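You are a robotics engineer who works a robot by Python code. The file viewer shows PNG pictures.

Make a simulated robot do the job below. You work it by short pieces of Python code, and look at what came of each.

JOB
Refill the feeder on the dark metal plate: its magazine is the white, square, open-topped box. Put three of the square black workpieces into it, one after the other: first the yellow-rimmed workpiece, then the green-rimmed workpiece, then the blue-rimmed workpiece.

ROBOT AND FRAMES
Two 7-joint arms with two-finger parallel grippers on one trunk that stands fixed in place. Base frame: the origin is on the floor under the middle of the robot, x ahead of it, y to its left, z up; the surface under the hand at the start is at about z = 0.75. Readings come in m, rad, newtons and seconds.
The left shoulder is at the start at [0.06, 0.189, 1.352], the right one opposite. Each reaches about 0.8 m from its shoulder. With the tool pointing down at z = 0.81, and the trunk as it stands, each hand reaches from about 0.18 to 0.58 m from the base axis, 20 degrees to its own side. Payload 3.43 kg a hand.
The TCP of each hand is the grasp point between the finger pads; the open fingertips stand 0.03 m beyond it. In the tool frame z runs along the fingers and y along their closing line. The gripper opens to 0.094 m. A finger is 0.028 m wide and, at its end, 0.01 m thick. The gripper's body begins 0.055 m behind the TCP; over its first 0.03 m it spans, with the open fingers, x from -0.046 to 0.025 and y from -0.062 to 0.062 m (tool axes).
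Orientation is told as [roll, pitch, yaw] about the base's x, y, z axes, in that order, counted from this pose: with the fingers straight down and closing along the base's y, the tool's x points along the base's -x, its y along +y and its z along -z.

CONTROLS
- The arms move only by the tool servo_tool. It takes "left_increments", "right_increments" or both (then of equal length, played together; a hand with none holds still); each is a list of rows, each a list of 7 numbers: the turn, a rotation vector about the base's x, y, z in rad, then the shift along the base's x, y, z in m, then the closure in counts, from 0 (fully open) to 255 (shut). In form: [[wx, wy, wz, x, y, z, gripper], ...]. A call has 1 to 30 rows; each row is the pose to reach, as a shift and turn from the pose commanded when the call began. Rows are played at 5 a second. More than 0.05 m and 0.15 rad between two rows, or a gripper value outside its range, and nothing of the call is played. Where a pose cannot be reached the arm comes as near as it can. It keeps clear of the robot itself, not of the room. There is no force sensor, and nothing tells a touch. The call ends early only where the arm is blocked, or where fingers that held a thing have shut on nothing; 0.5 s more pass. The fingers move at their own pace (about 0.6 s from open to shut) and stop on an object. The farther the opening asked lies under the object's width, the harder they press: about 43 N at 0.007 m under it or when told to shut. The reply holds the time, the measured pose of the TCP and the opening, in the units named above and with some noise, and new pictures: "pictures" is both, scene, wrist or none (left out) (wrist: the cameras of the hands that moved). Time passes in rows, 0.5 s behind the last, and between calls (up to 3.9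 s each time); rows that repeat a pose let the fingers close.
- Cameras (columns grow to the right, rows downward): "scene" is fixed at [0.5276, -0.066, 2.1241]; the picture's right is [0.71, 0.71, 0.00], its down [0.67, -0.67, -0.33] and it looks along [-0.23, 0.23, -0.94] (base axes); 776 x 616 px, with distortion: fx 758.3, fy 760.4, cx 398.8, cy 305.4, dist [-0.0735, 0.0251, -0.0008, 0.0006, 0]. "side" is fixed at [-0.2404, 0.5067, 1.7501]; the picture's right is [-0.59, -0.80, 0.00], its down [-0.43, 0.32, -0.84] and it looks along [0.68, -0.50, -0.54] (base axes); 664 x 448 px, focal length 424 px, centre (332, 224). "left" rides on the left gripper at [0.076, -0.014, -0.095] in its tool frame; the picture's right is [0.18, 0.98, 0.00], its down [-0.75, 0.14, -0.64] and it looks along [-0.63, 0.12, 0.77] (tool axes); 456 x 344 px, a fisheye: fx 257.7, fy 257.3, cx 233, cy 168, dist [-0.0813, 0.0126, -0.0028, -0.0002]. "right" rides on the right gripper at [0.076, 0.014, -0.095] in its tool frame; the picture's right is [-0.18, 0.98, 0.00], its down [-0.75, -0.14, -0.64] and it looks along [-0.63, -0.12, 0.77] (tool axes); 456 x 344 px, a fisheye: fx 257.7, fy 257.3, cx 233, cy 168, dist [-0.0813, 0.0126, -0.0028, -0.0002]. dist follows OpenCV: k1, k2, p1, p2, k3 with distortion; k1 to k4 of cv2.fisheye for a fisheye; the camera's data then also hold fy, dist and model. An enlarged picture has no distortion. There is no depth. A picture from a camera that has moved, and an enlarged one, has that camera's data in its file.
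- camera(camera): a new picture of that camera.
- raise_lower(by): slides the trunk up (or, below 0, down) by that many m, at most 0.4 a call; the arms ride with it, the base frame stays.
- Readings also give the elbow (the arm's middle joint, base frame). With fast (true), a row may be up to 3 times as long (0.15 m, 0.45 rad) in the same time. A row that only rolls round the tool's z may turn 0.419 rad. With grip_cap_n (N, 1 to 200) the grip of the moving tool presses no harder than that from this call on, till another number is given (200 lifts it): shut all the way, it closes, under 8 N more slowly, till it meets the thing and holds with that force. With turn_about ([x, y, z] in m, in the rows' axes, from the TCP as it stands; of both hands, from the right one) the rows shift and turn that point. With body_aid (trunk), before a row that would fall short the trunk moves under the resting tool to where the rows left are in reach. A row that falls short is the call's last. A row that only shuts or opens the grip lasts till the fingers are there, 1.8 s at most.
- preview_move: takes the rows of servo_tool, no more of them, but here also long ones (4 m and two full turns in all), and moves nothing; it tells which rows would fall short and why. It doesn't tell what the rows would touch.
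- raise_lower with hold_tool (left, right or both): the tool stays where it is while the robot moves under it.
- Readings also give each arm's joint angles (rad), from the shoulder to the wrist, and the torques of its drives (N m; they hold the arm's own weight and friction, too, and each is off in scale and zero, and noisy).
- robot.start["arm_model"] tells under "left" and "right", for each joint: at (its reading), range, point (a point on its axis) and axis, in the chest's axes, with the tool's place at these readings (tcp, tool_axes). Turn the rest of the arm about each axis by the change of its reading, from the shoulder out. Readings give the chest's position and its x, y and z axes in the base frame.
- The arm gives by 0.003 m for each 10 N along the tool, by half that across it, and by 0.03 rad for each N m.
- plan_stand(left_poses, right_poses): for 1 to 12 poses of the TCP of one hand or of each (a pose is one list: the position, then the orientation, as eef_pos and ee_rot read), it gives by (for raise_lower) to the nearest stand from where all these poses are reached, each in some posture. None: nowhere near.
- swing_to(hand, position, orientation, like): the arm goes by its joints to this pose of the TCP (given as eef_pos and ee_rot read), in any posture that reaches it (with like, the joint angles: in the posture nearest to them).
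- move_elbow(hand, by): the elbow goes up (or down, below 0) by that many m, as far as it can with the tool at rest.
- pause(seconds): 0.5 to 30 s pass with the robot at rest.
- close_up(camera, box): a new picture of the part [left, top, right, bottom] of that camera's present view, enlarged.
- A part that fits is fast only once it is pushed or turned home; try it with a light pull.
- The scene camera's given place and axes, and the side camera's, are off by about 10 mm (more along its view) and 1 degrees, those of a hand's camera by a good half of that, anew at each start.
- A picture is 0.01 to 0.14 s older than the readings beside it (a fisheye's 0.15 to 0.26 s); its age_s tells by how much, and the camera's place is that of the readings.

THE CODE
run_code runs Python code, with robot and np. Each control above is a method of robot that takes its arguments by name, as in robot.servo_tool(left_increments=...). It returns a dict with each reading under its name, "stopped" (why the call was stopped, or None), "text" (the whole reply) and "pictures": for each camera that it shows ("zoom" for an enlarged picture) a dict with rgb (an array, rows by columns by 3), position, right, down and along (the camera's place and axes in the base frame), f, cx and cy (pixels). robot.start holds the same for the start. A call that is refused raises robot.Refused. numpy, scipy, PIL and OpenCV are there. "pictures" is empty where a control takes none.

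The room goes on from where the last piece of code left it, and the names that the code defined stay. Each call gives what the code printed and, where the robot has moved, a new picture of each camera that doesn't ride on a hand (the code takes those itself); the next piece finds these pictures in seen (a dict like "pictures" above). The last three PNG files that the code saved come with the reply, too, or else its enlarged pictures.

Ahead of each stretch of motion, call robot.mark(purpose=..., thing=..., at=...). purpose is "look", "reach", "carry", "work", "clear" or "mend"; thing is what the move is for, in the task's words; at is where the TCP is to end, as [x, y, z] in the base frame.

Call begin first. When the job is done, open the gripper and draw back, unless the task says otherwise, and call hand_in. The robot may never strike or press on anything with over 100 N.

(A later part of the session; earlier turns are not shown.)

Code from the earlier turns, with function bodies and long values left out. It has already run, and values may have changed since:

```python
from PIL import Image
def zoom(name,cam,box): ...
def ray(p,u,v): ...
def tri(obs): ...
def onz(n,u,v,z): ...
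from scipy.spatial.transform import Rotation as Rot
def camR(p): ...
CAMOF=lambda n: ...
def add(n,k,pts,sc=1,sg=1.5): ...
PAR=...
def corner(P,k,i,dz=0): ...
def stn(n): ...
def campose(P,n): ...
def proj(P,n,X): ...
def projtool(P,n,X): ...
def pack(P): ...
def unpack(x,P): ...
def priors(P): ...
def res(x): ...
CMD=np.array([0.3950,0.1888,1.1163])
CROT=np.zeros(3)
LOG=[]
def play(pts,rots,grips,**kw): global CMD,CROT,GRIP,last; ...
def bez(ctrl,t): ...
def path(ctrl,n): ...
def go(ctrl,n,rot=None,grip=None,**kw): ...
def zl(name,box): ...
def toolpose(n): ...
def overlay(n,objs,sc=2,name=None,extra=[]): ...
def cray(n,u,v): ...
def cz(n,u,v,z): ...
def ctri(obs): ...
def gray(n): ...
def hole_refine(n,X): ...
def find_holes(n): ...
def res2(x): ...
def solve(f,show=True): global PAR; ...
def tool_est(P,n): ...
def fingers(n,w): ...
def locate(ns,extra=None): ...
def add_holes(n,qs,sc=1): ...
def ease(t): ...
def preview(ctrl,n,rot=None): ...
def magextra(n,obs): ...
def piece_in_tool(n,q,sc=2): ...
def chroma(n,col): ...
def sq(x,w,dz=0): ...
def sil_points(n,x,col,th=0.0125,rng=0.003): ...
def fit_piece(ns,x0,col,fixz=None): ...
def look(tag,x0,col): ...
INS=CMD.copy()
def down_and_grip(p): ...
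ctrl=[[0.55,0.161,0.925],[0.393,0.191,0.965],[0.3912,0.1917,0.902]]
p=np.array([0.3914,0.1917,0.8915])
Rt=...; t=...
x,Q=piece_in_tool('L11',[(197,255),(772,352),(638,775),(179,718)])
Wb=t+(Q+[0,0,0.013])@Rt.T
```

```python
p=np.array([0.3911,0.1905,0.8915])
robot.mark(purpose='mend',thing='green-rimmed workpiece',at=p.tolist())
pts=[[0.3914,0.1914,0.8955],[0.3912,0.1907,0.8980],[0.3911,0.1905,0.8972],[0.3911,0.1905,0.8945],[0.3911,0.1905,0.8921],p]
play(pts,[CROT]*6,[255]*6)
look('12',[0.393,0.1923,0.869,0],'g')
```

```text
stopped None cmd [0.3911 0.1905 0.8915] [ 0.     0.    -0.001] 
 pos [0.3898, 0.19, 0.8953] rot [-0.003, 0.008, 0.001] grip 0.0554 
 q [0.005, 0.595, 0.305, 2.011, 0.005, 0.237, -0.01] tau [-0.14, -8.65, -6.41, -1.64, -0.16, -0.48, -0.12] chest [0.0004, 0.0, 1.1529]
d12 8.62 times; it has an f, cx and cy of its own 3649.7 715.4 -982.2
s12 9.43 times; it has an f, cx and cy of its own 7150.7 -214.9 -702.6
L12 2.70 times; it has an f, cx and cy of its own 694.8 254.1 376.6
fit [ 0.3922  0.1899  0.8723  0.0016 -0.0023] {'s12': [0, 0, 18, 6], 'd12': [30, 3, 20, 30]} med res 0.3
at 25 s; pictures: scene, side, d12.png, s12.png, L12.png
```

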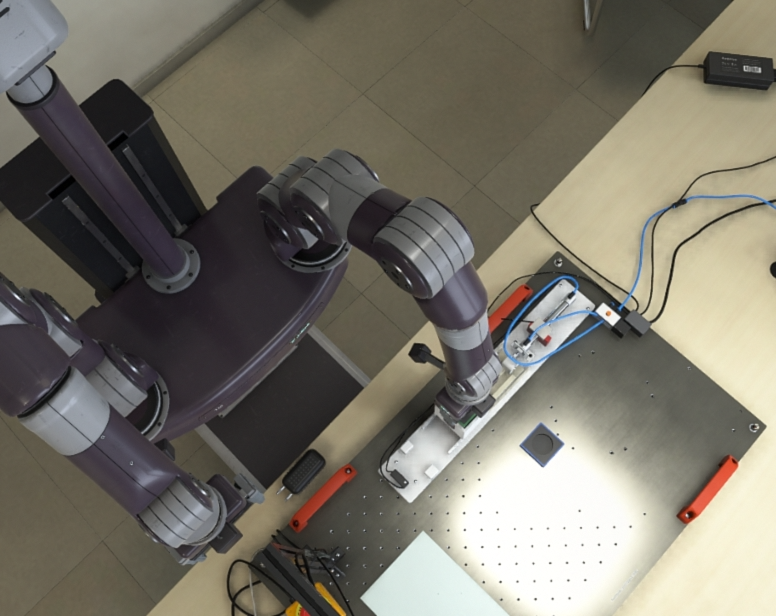

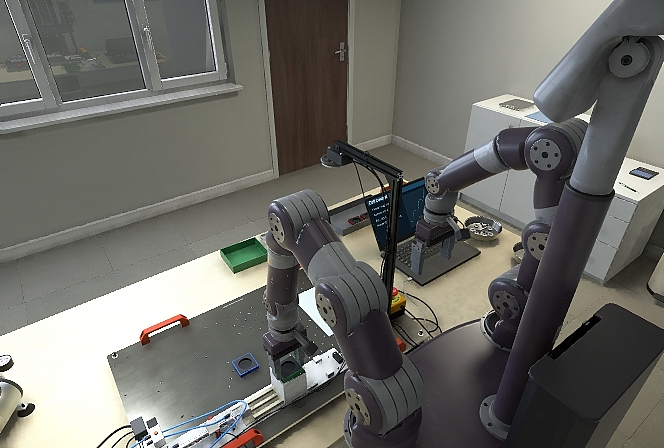

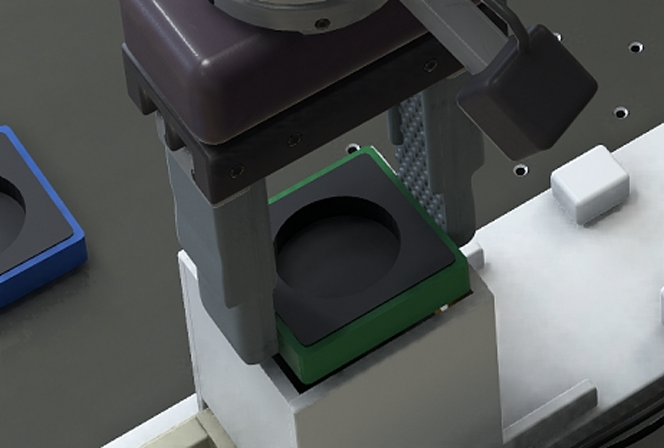

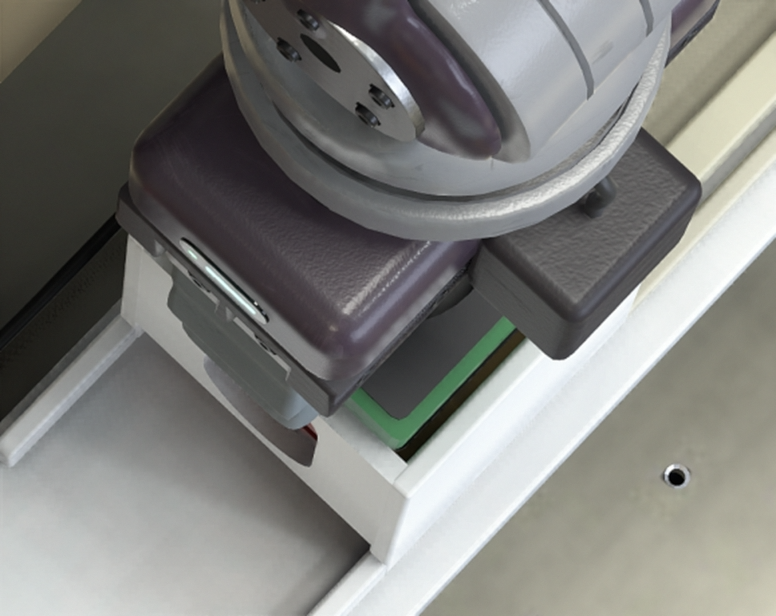

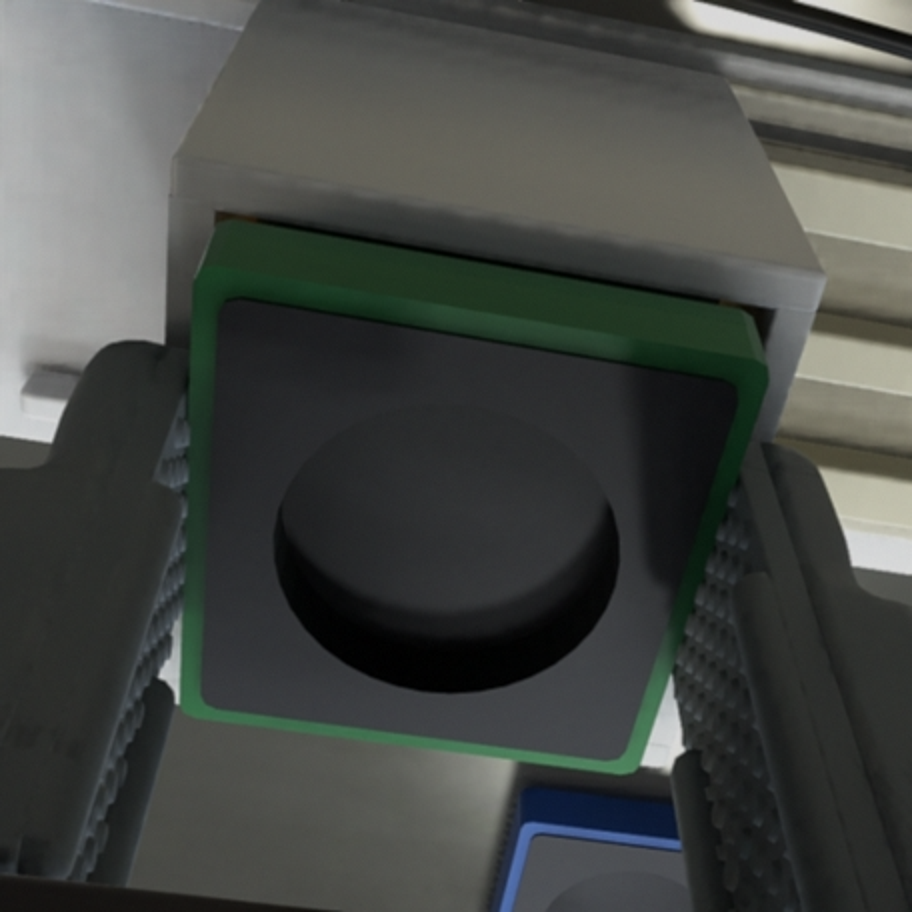

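```python
zl('L12b',[90,0,370,200])
t,Rt=locate(['L12b'],magextra('L12',[('magi',0,(216,211)),('magi',1,(776,308)),('mag',0,(172,155)),('mag',1,(828,273))]))
x,Q=piece_in_tool('L12',[(195,263),(774,361),(638,775),(179,717)])
Rp=Rot.from_rotvec(x[3:]).as_matrix()
Wb=t+(Q+Rp@[0,0,0.013])@Rt.T; print(Wb,Wb.mean(0)); print(np.array([corner(PAR,'magi',i) for i in range(4)]))
zl('L12r',[262,98,298,128]); zl('L12l',[165,81,201,111]); zoom('d12z','side',[274,352,306,388])
for c,w,r in LOG[3:]: print(c,r['left_eef_pos'],r['left_ee_rot'],r['left_joint angles'],r['left_joint torques'])
```

```text
L12b 1.09 times; it has an f, cx and cy of its own 280.9 234.9 345.8
holes {'L12b': 10} cost 4.6 tool [0.3907 0.1911 0.897 ] [-0.0006  0.0076 -0.0016]
piece in tool [-0.0016 -0.0001  0.0238  0.0023  0.0277  0.0008] res [-0.  -0.1  0.1 -0.2 -0.5  0.2  0.4  0.2]
[[0.3638 0.1632 0.8613]
 [0.3639 0.2188 0.8611]
 [0.4195 0.2187 0.8591]
 [0.4194 0.163  0.8593]] [0.3917 0.1909 0.8602]
[[0.3637 0.1631 0.8614]
 [0.3638 0.221  0.8614]
 [0.4217 0.2209 0.8614]
 [0.4216 0.163  0.8614]]
L12r 6.60 times; it has an f, cx and cy of its own 1701.1 -97.4 607.8
L12l 6.60 times; it has an f, cx and cy of its own 1701.1 580.2 733.5
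d12z 12.45 times; it has an f, cx and cy of its own 5271.8 854.7 -1592.9
[0.3917 0.192  0.903 ] [0.3916, 0.1922, 0.9033] [0.0, -0.001, 0.002] [0.01, 0.545, 0.342, 1.995, -0.002, 0.257, -0.005] [0.55, -11.16, -7.73, -1.98, -0.07, -0.05, -0.11]
[0.391  0.1917 0.8917] [0.3905, 0.1926, 0.893] [0.0, -0.001, 0.002] [0.012, 0.567, 0.354, 1.986, 0.003, 0.23, -0.014] [0.98, -10.99, -7.89, -1.55, 0.04, 0.11, -0.17]
[0.391  0.1917 0.8917] [0.3894, 0.1928, 0.8911] [-0.001, 0.0, -0.001] [0.012, 0.569, 0.356, 1.986, 0.01, 0.229, -0.024] [0.81, -10.84, -8.3, -2.2, -0.09, -0.04, -0.09]
[0.552  0.1593 0.831 ] [0.5504, 0.1593, 0.8297] [-0.001, 0.0, -0.001] [-0.063, 1.115, 0.147, 1.262, 0.003, 0.618, 0.058] [0.81, -15.73, -10.41, -3.45, 0.0, -0.07, -0.12]
[0.5523 0.1605 0.8128] [0.5495, 0.1586, 0.8121] [0.001, 0.001, -0.002] [-0.059, 1.159, 0.152, 1.23, -0.003, 0.6, 0.061] [0.7, -15.69, -10.15, -3.69, -0.02, 0.06, -0.09]
[0.3912 0.1917 0.902 ] [0.3895, 0.193, 0.9011] [0.001, -0.001, -0.002] [0.009, 0.574, 0.297, 2.025, -0.005, 0.243, -0.003] [0.65, -11.05, -8.25, -2.21, 0.03, -0.01, -0.19]
[0.3914 0.1917 0.8915] [0.3903, 0.192, 0.8952] [0.01, 0.001, 0.0] [0.003, 0.593, 0.304, 2.012, -0.049, 0.234, 0.044] [0.59, -8.43, -5.77, -1.13, -0.04, -0.28, -0.15]
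[0.3911 0.1905 0.8915] [0.3898, 0.19, 0.8953] [-0.003, 0.008, 0.001] [0.005, 0.595, 0.305, 2.011, 0.005, 0.237, -0.01] [-0.14, -8.65, -6.41, -1.64, -0.16, -0.48, -0.12]
at 25 s; pictures: L12r.png, L12l.png, d12z.png
```

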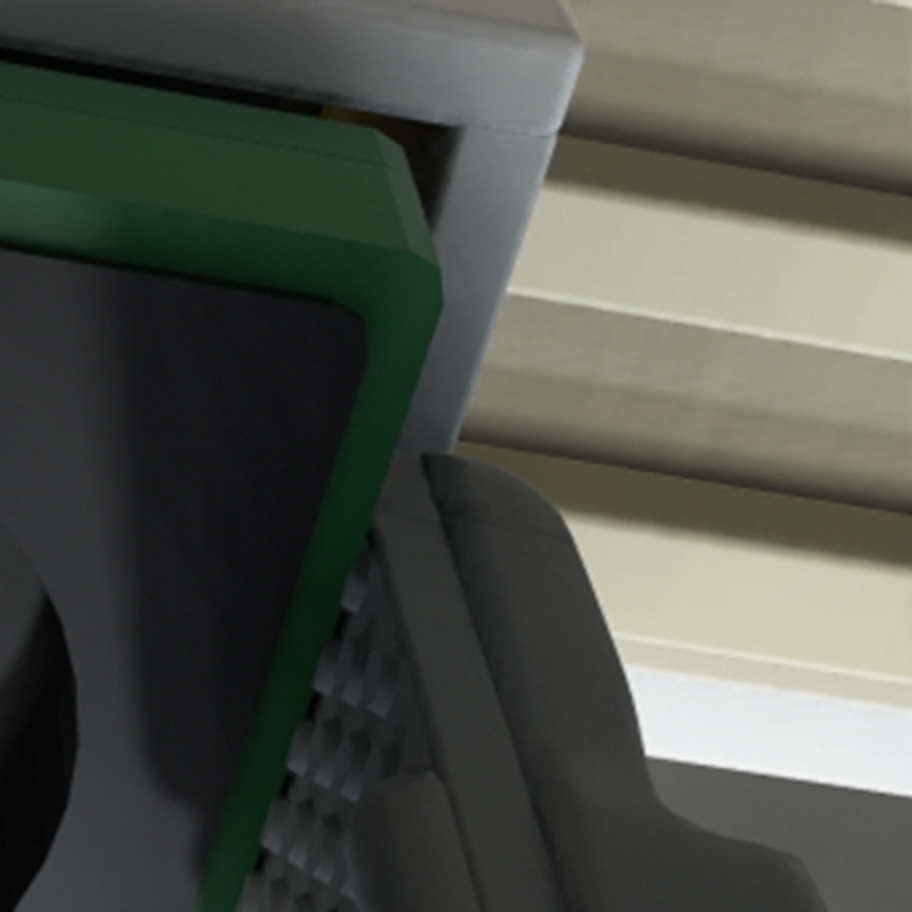

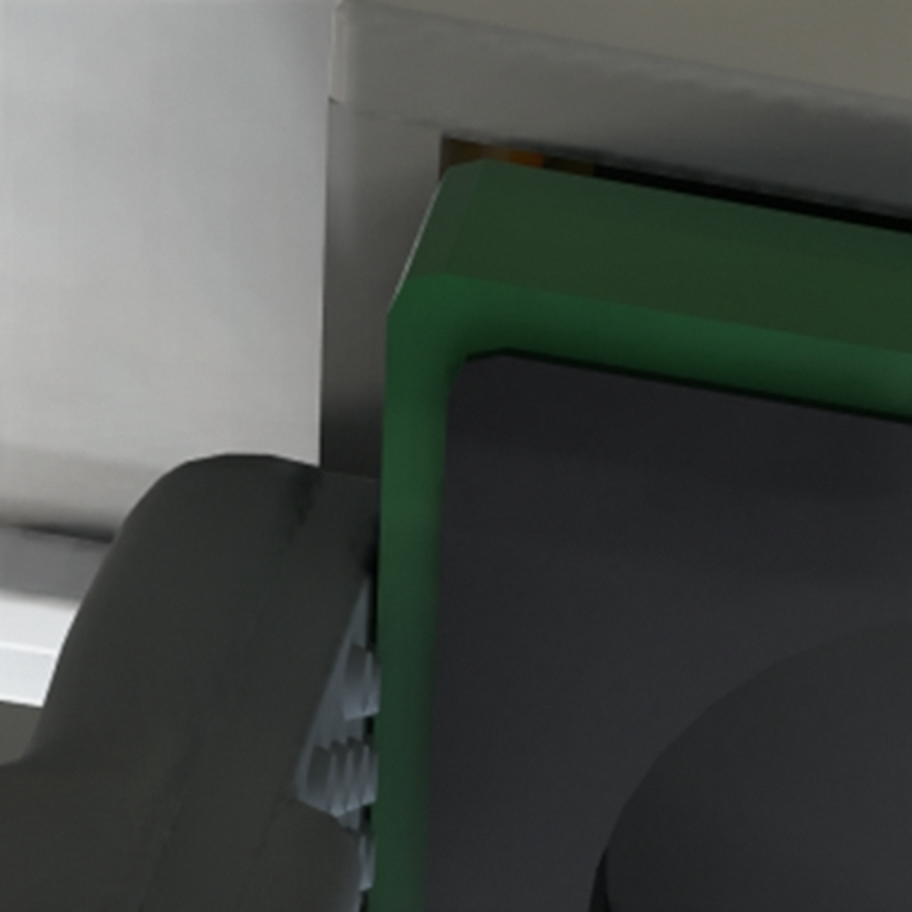

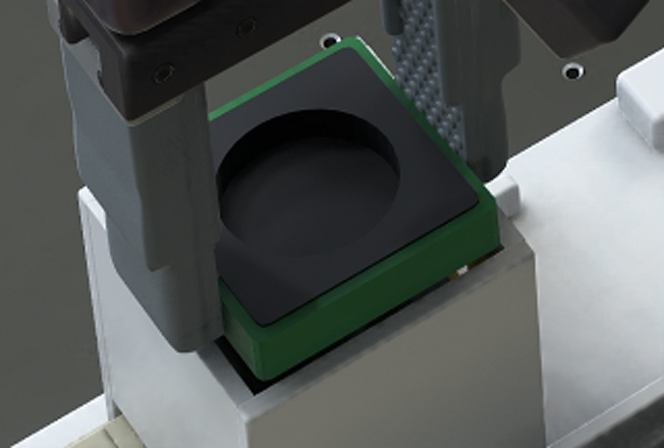

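```python
p=np.array([0.3917,0.1912,0.8912])
robot.mark(purpose='mend',thing='green-rimmed workpiece',at=p.tolist())
pts=[[0.3915,0.1908,0.8931],[0.3919,0.1913,0.8937],[0.3919,0.1913,0.8930],[0.3918,0.1912,0.8918],p]
play(pts,[CROT]*5,[255]*5)
look('13',[0.393,0.1923,0.869,0],'g')
```

```text
stopped None cmd [0.3917 0.1912 0.8912] [ 0.     0.    -0.001] 
 pos [0.3904, 0.1913, 0.8926] rot [-0.002, 0.0, -0.002] grip 0.0553 
 q [0.01, 0.597, 0.309, 2.011, 0.005, 0.223, -0.017] tau [0.86, -8.59, -6.6, -1.41, 0.07, 0.06, -0.17] chest [0.001, 0.0001, 1.1539]
d13 8.62 times; it has an f, cx and cy of its own 3649.7 715.4 -982.2
s13 9.43 times; it has an f, cx and cy of its own 7150.7 -214.9 -702.6
L13 2.70 times; it has an f, cx and cy of its own 694.8 254.1 376.6
fit [ 0.3936  0.1914  0.8704  0.0005 -0.0023] {'s13': [0, 0, 17, 6], 'd13': [10, 5, 19, 24]} med res 0.29
at 27 s; pictures: scene, side, d13.png, s13.png, L13.png
```

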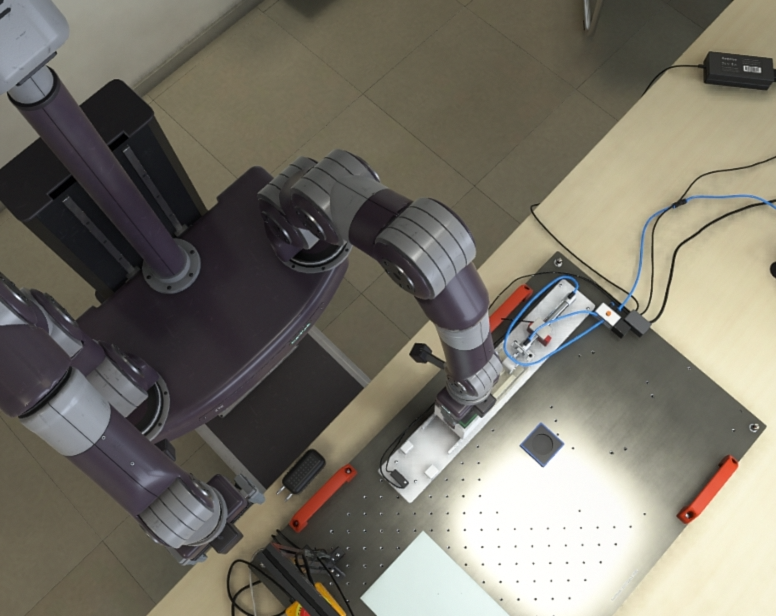

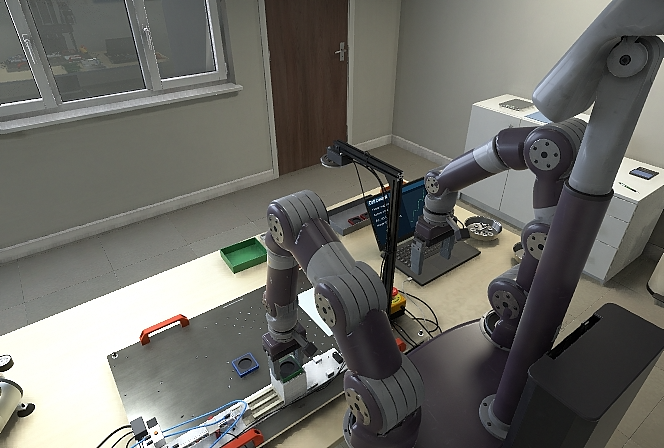

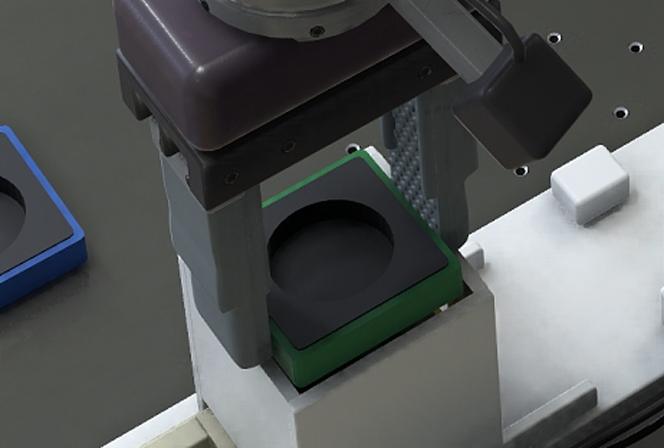

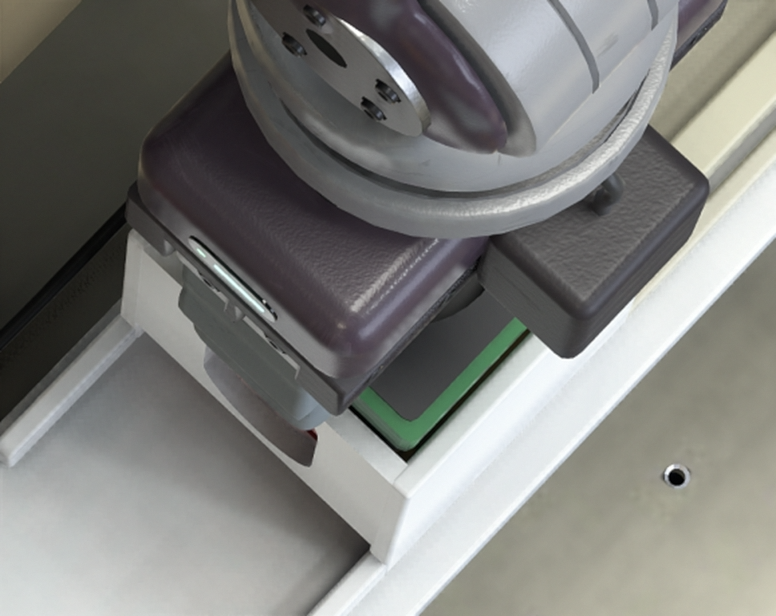

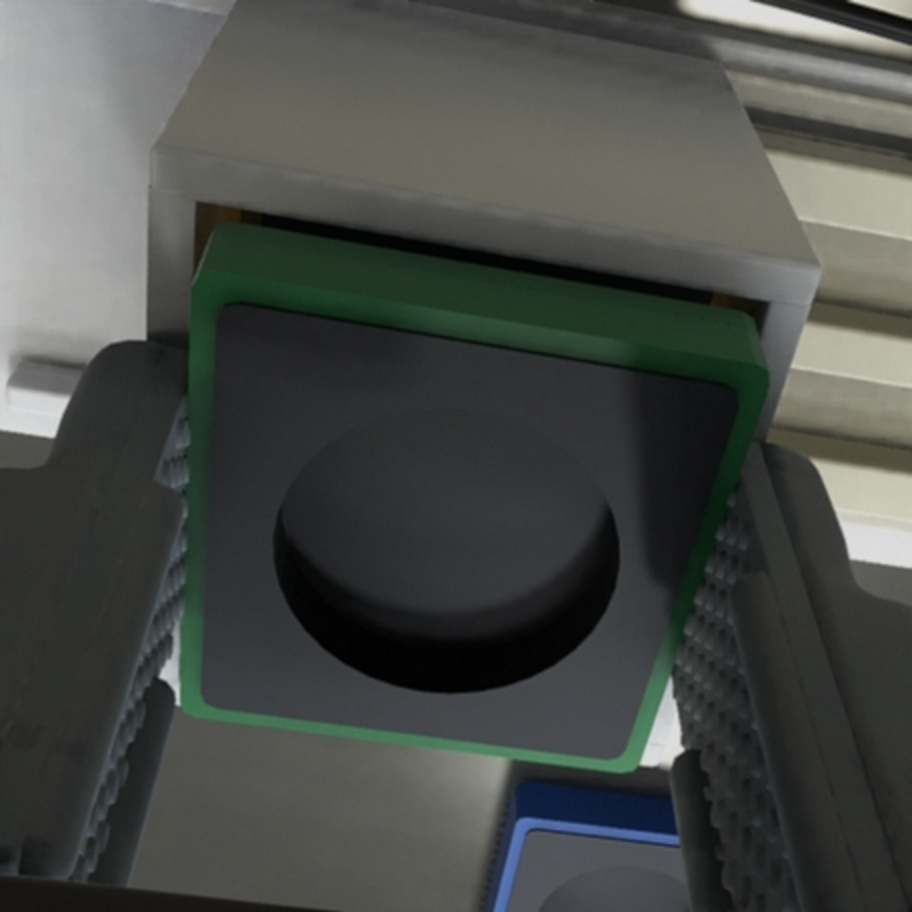

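```python
zl('L13b',[90,0,370,200])
t,Rt=locate(['L13b'],magextra('L13',[('magi',0,(196,201)),('magi',1,(768,301)),('mag',0,(151,149)),('mag',1,(823,266))]))
x,Q=piece_in_tool('L13',[(193,269),(776,366),(638,774),(179,715)])
Rp=Rot.from_rotvec(x[3:]).as_matrix()
Wb=t+(Q+Rp@[0,0,0.013])@Rt.T; print(t+Q@Rt.T); print(Wb,Wb.mean(0)); print(np.array([corner(PAR,'magi',i) for i in range(4)]))
zoom('d13z','side',[274,352,306,388]); r=robot.camera(camera='right'); Image.fromarray(r['pictures']['right']['rgb']).resize((912,688),Image.LANCZOS).save('R13.png')
```

```text
L13b 1.09 times; it has an f, cx and cy of its own 280.9 234.9 345.8
holes {'L13b': 10} cost 4.1 tool [0.3918 0.1926 0.8948] [ 0.0018 -0.0017 -0.0025]
piece in tool [-0.0016 -0.0001  0.0234  0.0022  0.0523  0.0006] res [-0.  -0.5 -0.   0.  -0.5  0.1  0.6  0.5]
[[0.3656 0.1648 0.8729]
 [0.3657 0.2204 0.8728]
 [0.4213 0.2202 0.87  ]
 [0.4211 0.1646 0.8701]]
[[0.3649 0.1648 0.8599]
 [0.3651 0.2204 0.8599]
 [0.4206 0.2202 0.857 ]
 [0.4204 0.1646 0.8571]] [0.3928 0.1925 0.8585]
[[0.3637 0.1631 0.8614]
 [0.3638 0.221  0.8614]
 [0.4217 0.2209 0.8614]
 [0.4216 0.163  0.8614]]
d13z 12.45 times; it has an f, cx and cy of its own 5271.8 854.7 -1592.9
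at 27 s; pictures: L13b.png, d13z.png, R13.png
```

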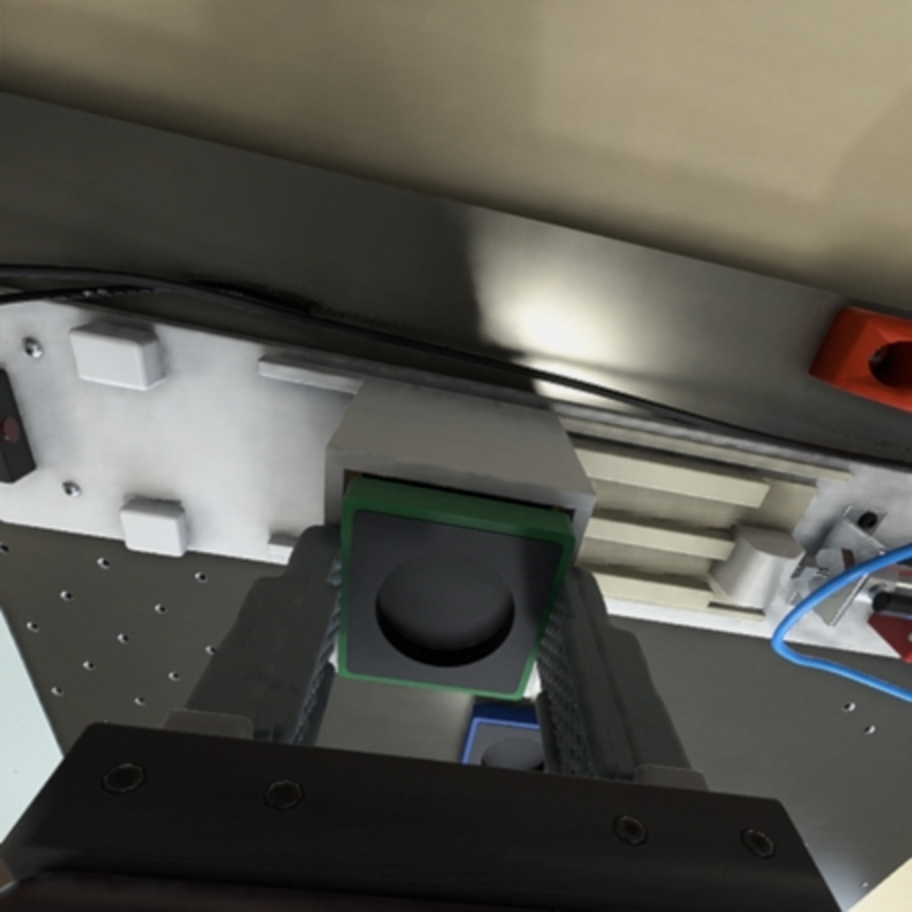

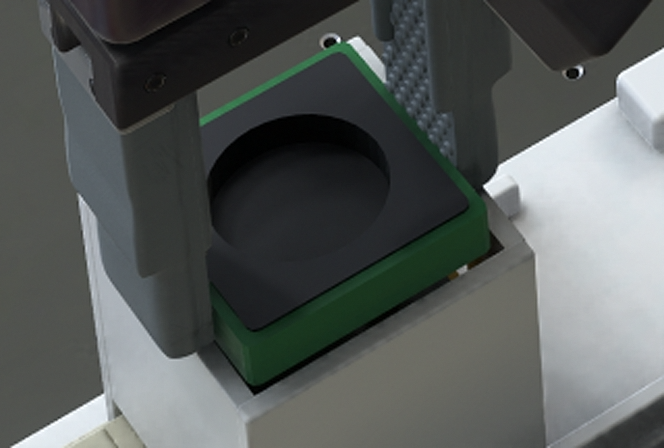

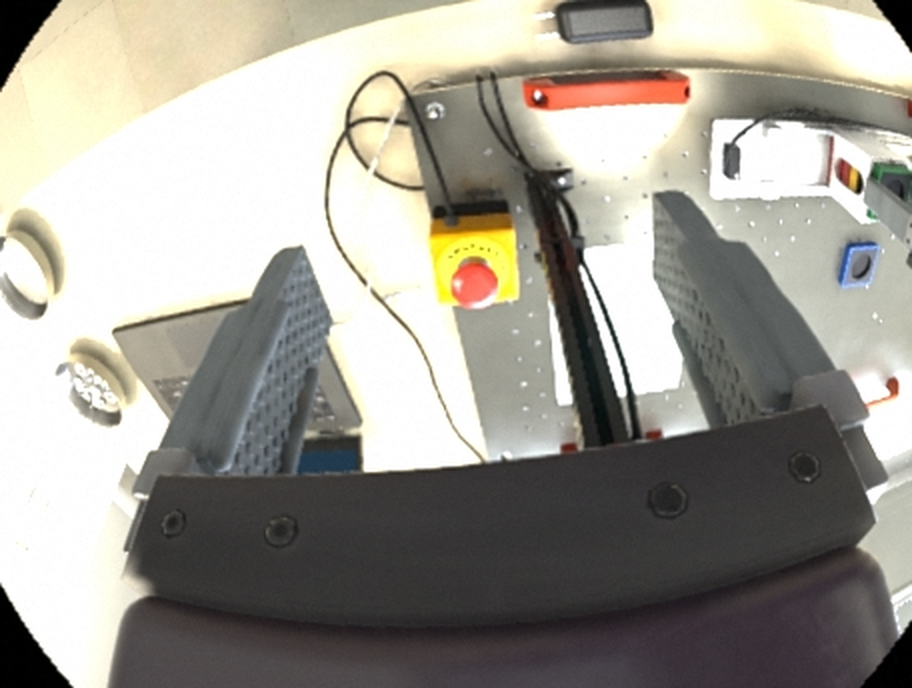

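```python
robot.mark(purpose='clear',thing='green-rimmed workpiece',at=CMD.tolist())
play([CMD],[CROT],[40])
zl('L14',[150,60,300,180]); zoom('d14','side',[260,338,315,390]); zoom('s14','scene',[420,380,580,525])
fit_piece(['s14'],[*PAR['blu'][:2],0.7907,0],'b',fixz=0.7907)
```

```text
stopped None cmd [0.3917 0.1912 0.8912] [ 0.     0.    -0.001] 
 pos [0.3897, 0.1899, 0.8905] rot [-0.002, 0.002, 0.0] grip 0.0795 
 q [0.01, 0.6, 0.312, 2.011, 0.007, 0.218, -0.017] tau [0.9, -10.93, -7.91, -2.21, -0.03, -0.08, -0.09] chest [0.0013, 0.0002, 1.1537]
L14 2.70 times; it has an f, cx and cy of its own 694.8 254.1 376.6
d14 8.62 times; it has an f, cx and cy of its own 3649.7 715.4 -982.2
s14 4.19 times; it has an f, cx and cy of its own 3179.0 -40.2 -312.4
fit [ 0.5314  0.2496  0.7907 -0.0027  0.0002] {'s14': [30, 30, 30, 30]} med res 0.14
at 27 s; pictures: scene, side, L14.png, d14.png, s14.png
```

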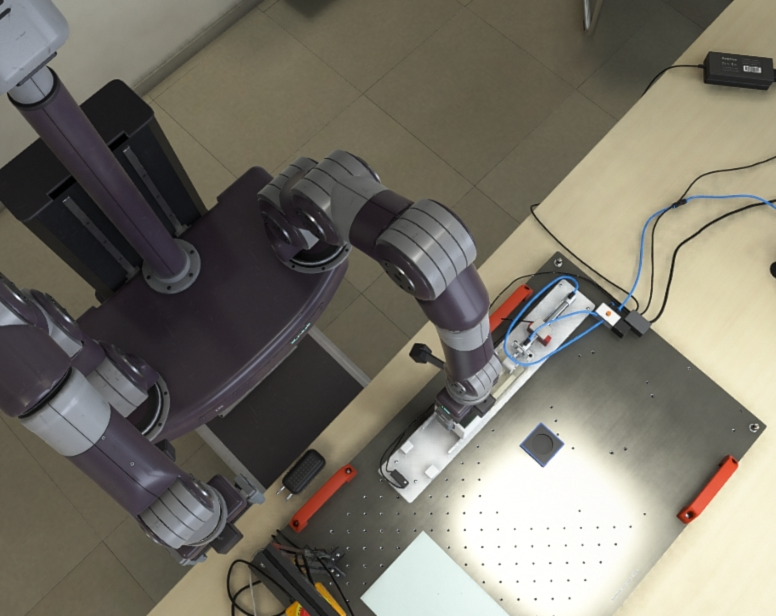

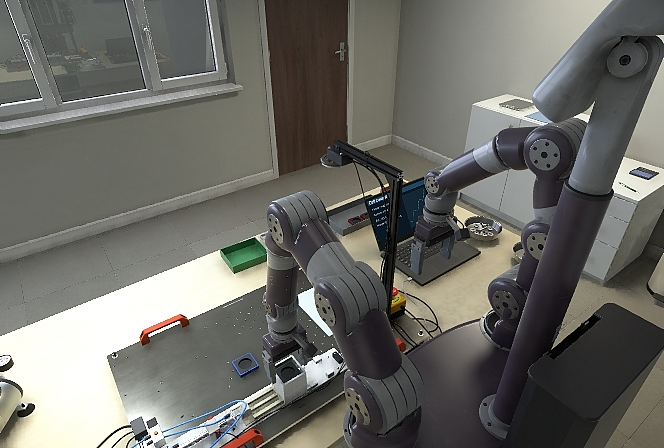

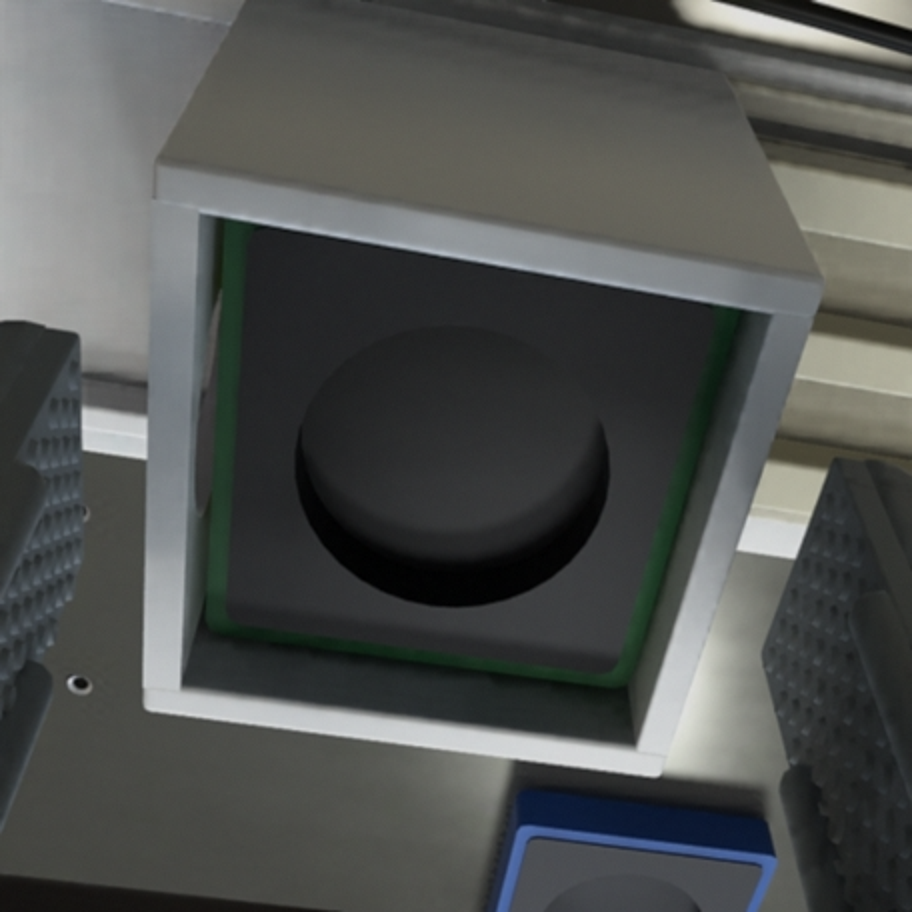

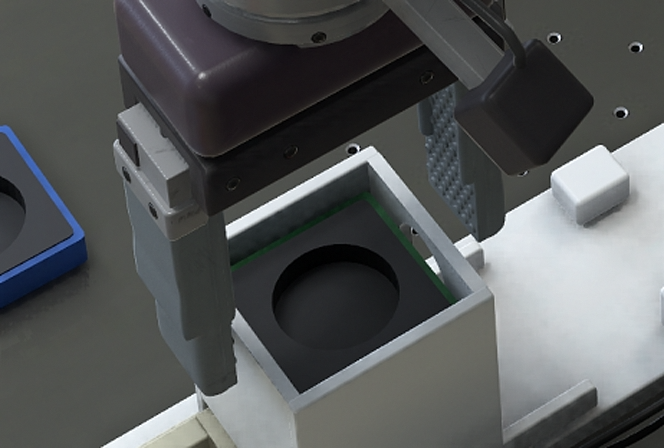

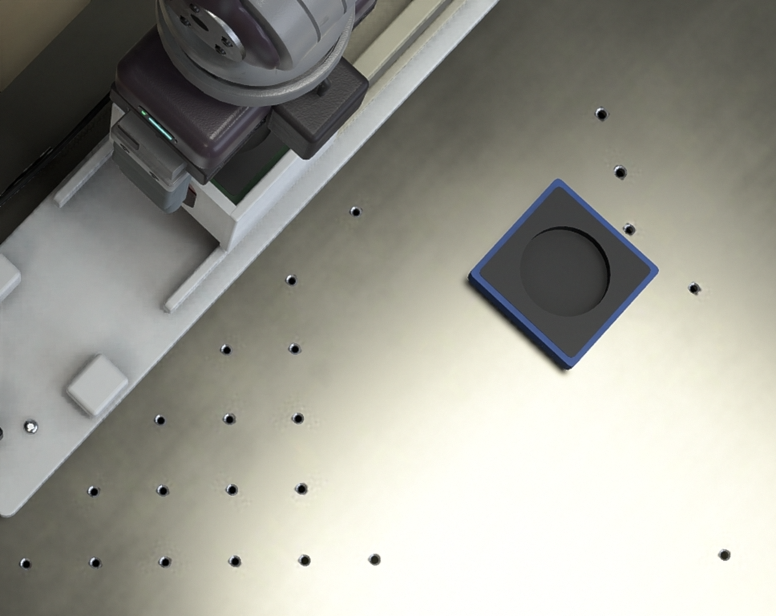

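```python
t,Rt=locate(['L14'],magextra('L14',[('magi',0,(200,213)),('magi',1,(769,313)),('magi',2,(638,748)),('magi',3,(181,687)),('mag',0,(156,159)),('mag',1,(823,278)),('mag',2,(661,778)),('mag',3,(144,710))]))
print('green corner in magazine',ctri([('d14',368,193),('L14',204/2,633/2)]))
ctrl=[[0.394,0.192,0.935],[0.5325,0.2497,0.92],[0.5325,0.2497,0.831]]
if preview(ctrl,10,[0,0,-0.001]):
    robot.mark(purpose='reach',thing='blue-rimmed workpiece',at=[0.5325,0.2497,0.8128])
    go(ctrl,10,rot=[0,0,-0.001])
    zl('L15',[110,20,350,200]); zoom('d15','side',[215,325,285,390])
    t,Rt=locate(['L15'])
    overlay('L15',['blu'],extra=fingers('L15',0.079))
```

```text
holes {'L14': 1} cost 14.0 tool [0.3911 0.1922 0.8936] [-0.0008  0.0027 -0.0002]
green corner in magazine (array([0.4218, 0.1641, 0.8487]), [0.7, 0.7])
[[0.3919 0.1913 0.893 ]
 [0.3958 0.1929 0.9021]
 [0.4132 0.2001 0.9124]
 [0.4425 0.2122 0.9145]
 [0.4765 0.2264 0.9064]
 [0.5067 0.239  0.888 ]
 [0.5254 0.2467 0.8635]
 [0.5316 0.2493 0.8429]
 [0.5325 0.2497 0.8328]
 [0.5325 0.2497 0.831 ]]
max step 0.03766663527718833
every row is in reach
stopped None cmd [0.5325 0.2497 0.831 ] [ 0.     0.    -0.001] 
 pos [0.5315, 0.25, 0.8306] rot [-0.002, 0.0, 0.0] grip 0.0795 
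 q [0.131, 1.086, 0.14, 1.356, 0.003, 0.56, -0.134] tau [0.53, -14.65, -9.96, -3.68, -0.04, -0.06, -0.12] chest [0.0012, -0.0007, 1.1533]
L15 1.44 times; it has an f, cx and cy of its own 369.8 235.1 343.9
d15 6.89 times; it has an f, cx and cy of its own 2919.8 897.2 -696.1
holes {'L15': 3} cost 0.9 tool [0.5331 0.2518 0.8325] [-0.0017 -0.0003 -0.0007]
at 30 s; pictures: scene, side, L15.png, d15.png, L15_ov.png
```

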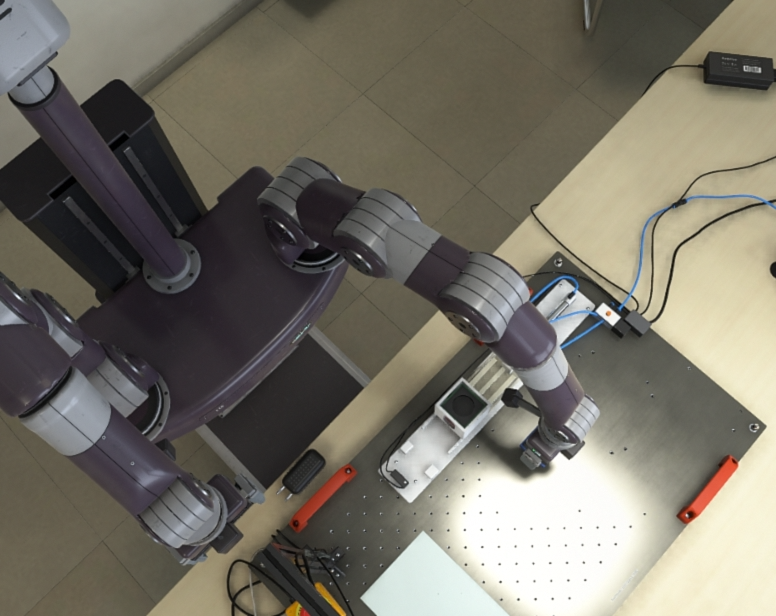

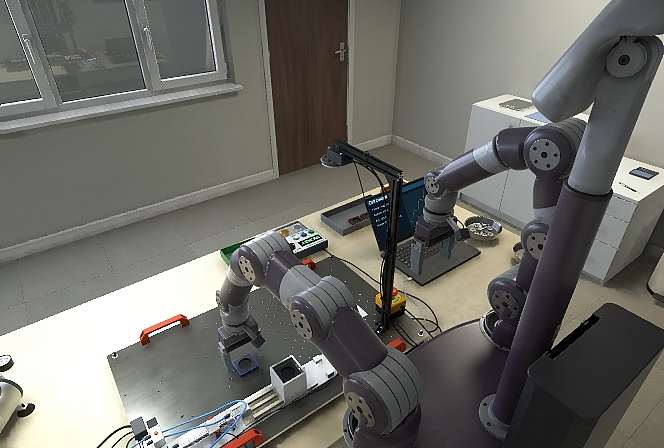

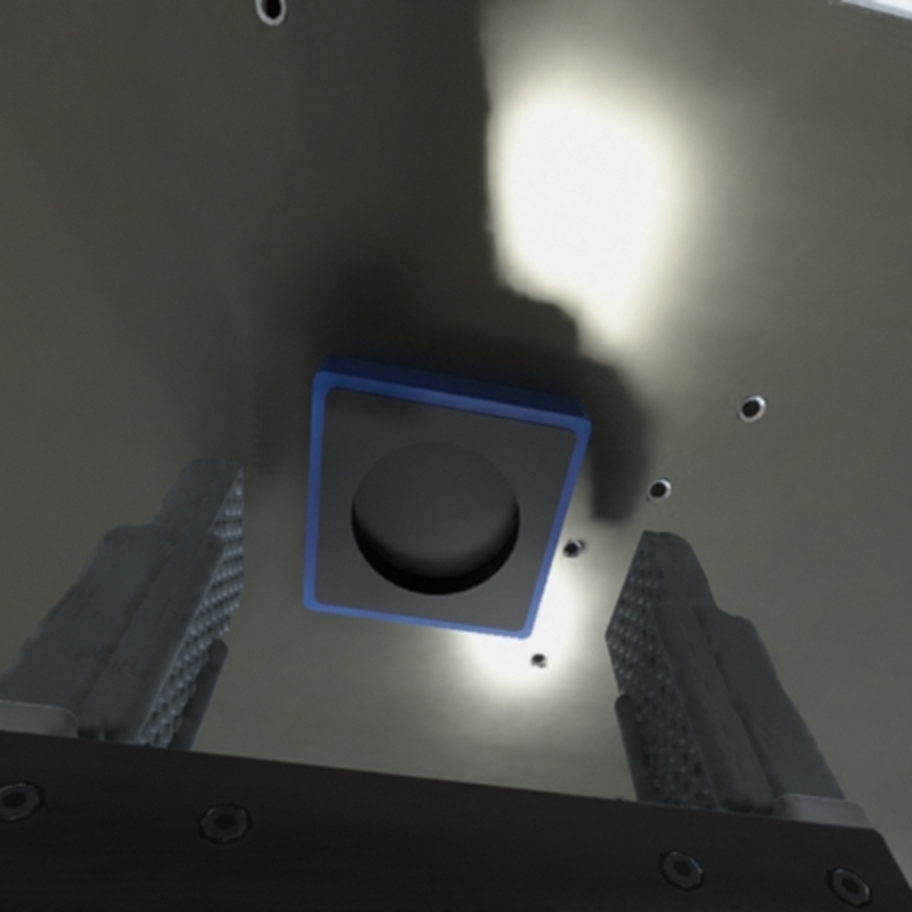

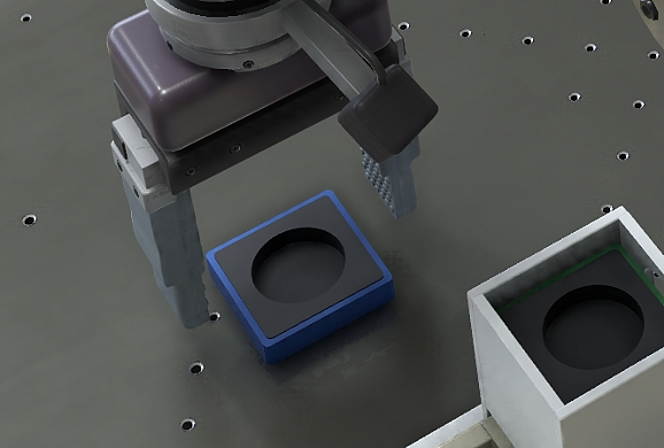

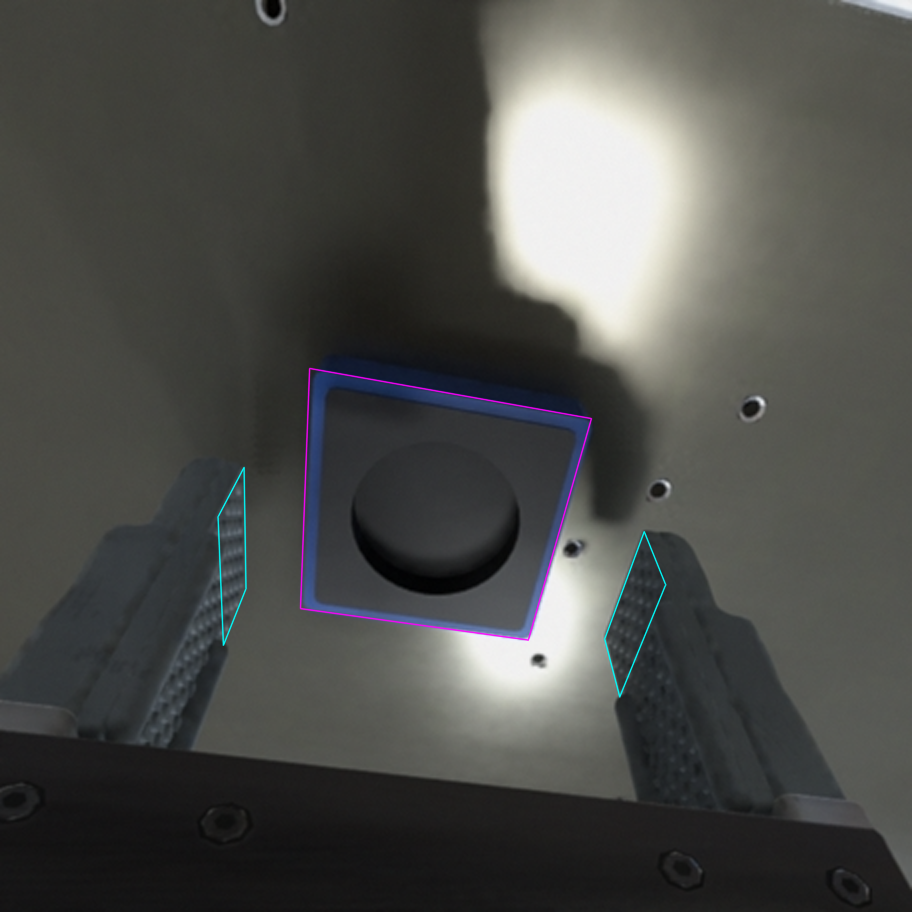

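```python
p=[0.5315,0.2485,0.8126]
robot.mark(purpose='reach',thing='blue-rimmed workpiece',at=p)
down_and_grip(p)
zl('L16',[150,60,300,180]); zoom('d16','side',[220,340,270,385]); zoom('s16','scene',[425,372,500,445])
```

```text
stopped None cmd [0.5315 0.2485 0.8126] [ 0.     0.    -0.001] 
 pos [0.5306, 0.2483, 0.812] rot [0.002, 0.001, 0.0] grip 0.0554 
 q [0.126, 1.127, 0.15, 1.33, -0.003, 0.534, -0.122] tau [0.47, -15.6, -9.7, -3.41, -0.04, -0.06, -0.11] chest [0.0013, -0.0007, 1.1533]
L16 2.70 times; it has an f, cx and cy of its own 694.8 254.1 376.6
d16 9.96 times; it has an f, cx and cy of its own 4217.4 1198.1 -1154.8
s16 8.40 times; it has an f, cx and cy of its own 6369.1 -149.0 -558.5
at 32 s; pictures: scene, side, L16.png, d16.png, s16.png
```

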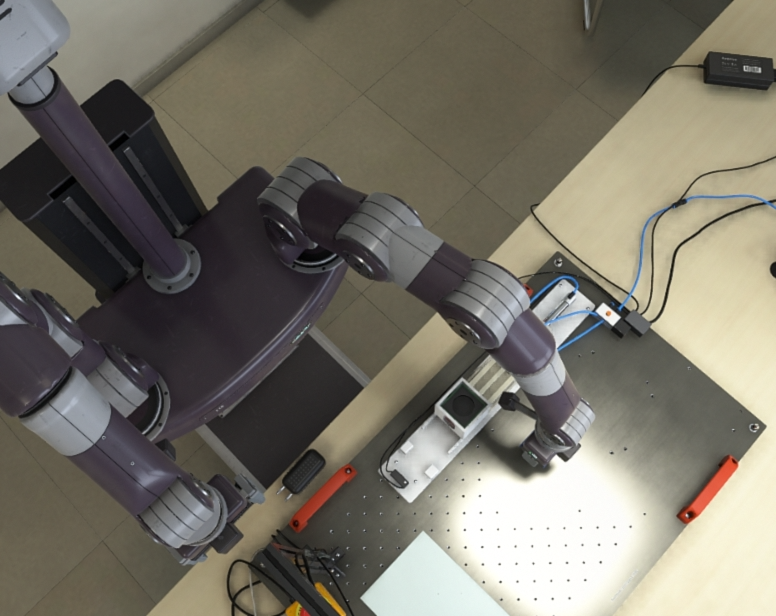

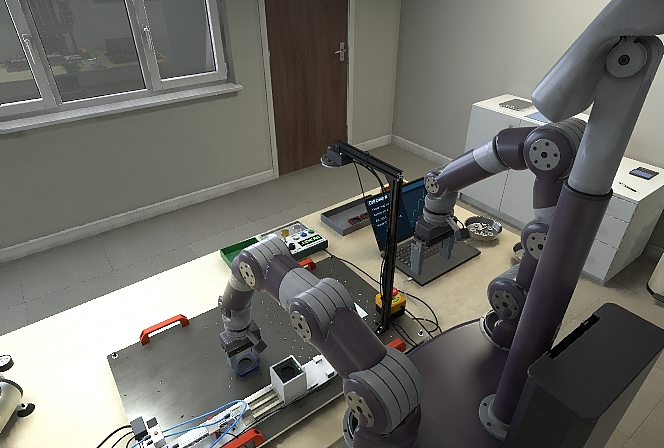

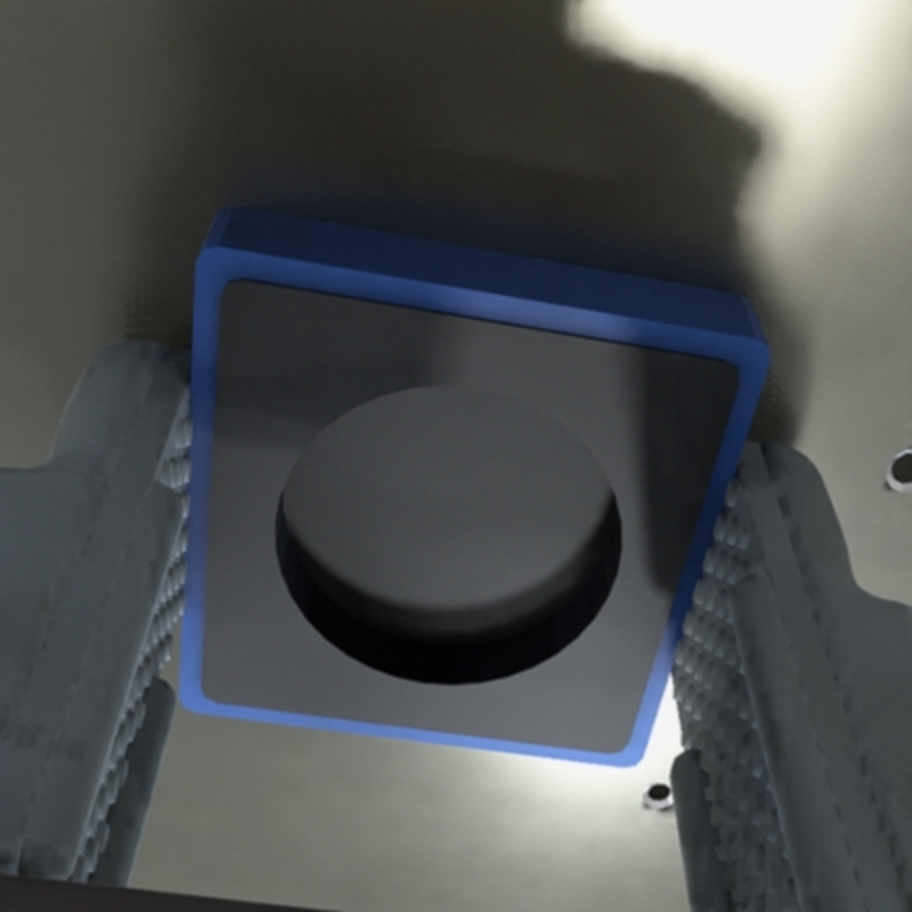

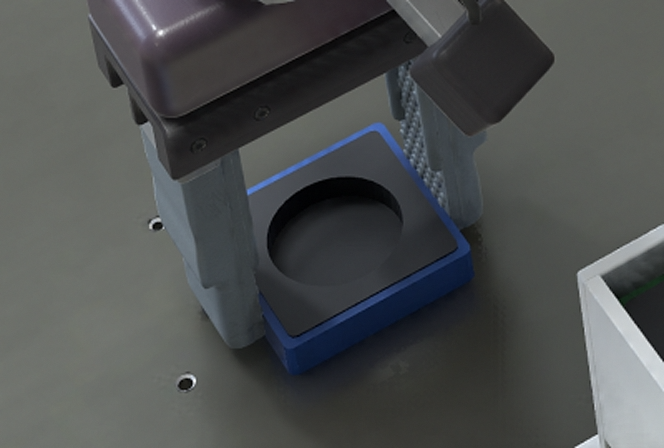

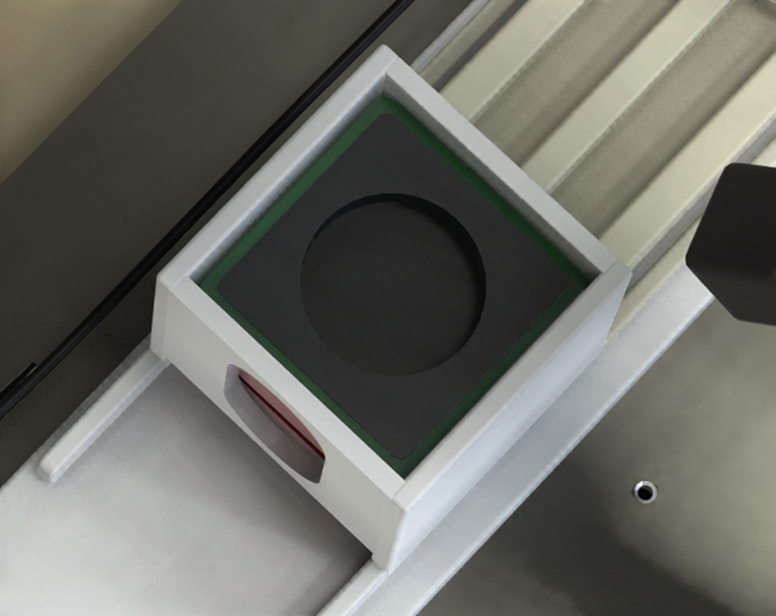

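```python
xb,Qb=piece_in_tool('L16',[(197,244),(775,343),(639,769),(180,711)])
xc=0.3927+xb[0]+0.0001; print(xc)
ctrl=[[0.53,0.248,0.925],[xc,0.1913,0.965],[xc,0.1912,0.899]]
if preview(ctrl,13,[0,0,-0.001]):
    robot.mark(purpose='carry',thing='blue-rimmed workpiece',at=[float(xc),0.1912,0.8912])
    go(ctrl,13,rot=[0,0,-0.001])
    zl('L17b',[90,0,370,200])
    x=look('17',[0.393,0.1923,0.876,0],'b')
```

```text
piece in tool [-0.0004 -0.0002  0.0244  0.0021 -0.0012  0.0003] res [ 0.1  0.2 -0.  -0.1  0.1  0.1 -0.2 -0.2]
0.39239131307851893
[[0.5315 0.2485 0.8136]
 [0.5312 0.2484 0.8193]
 [0.5298 0.2478 0.8323]
 [0.5247 0.2457 0.8526]
 [0.5129 0.2409 0.8772]
 [0.4931 0.2328 0.9012]
 [0.4671 0.2221 0.9199]
 [0.4389 0.2104 0.9299]
 [0.4134 0.1999 0.929 ]
 [0.3975 0.1933 0.9177]
 [0.3929 0.1914 0.9057]
 [0.3924 0.1912 0.9   ]
 [0.3924 0.1912 0.899 ]]
max step 0.03374602595141223
every row is in reach
stopped None cmd [0.3924 0.1912 0.899 ] [ 0.     0.    -0.001] 
 pos [0.3923, 0.1921, 0.8985] rot [0.002, 0.001, 0.0] grip 0.0554 
 q [0.009, 0.553, 0.354, 1.984, -0.007, 0.251, -0.002] tau [0.43, -10.39, -8.11, -2.44, -0.07, -0.09, -0.08] chest [0.0007, -0.001, 1.1533]
L17b 1.09 times; it has an f, cx and cy of its own 280.9 234.9 345.8
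d17 8.62 times; it has an f, cx and cy of its own 3649.7 715.4 -982.2
s17 9.43 times; it has an f, cx and cy of its own 7150.7 -214.9 -702.6
L17 2.70 times; it has an f, cx and cy of its own 694.8 254.1 376.6
fit [ 0.3925  0.1923  0.8764 -0.002  -0.0007] {'s17': [0, 0, 18, 6], 'd17': [30, 4, 20, 30]} med res 0.16
at 35 s; pictures: scene, side, d17.png, s17.png, L17.png
```

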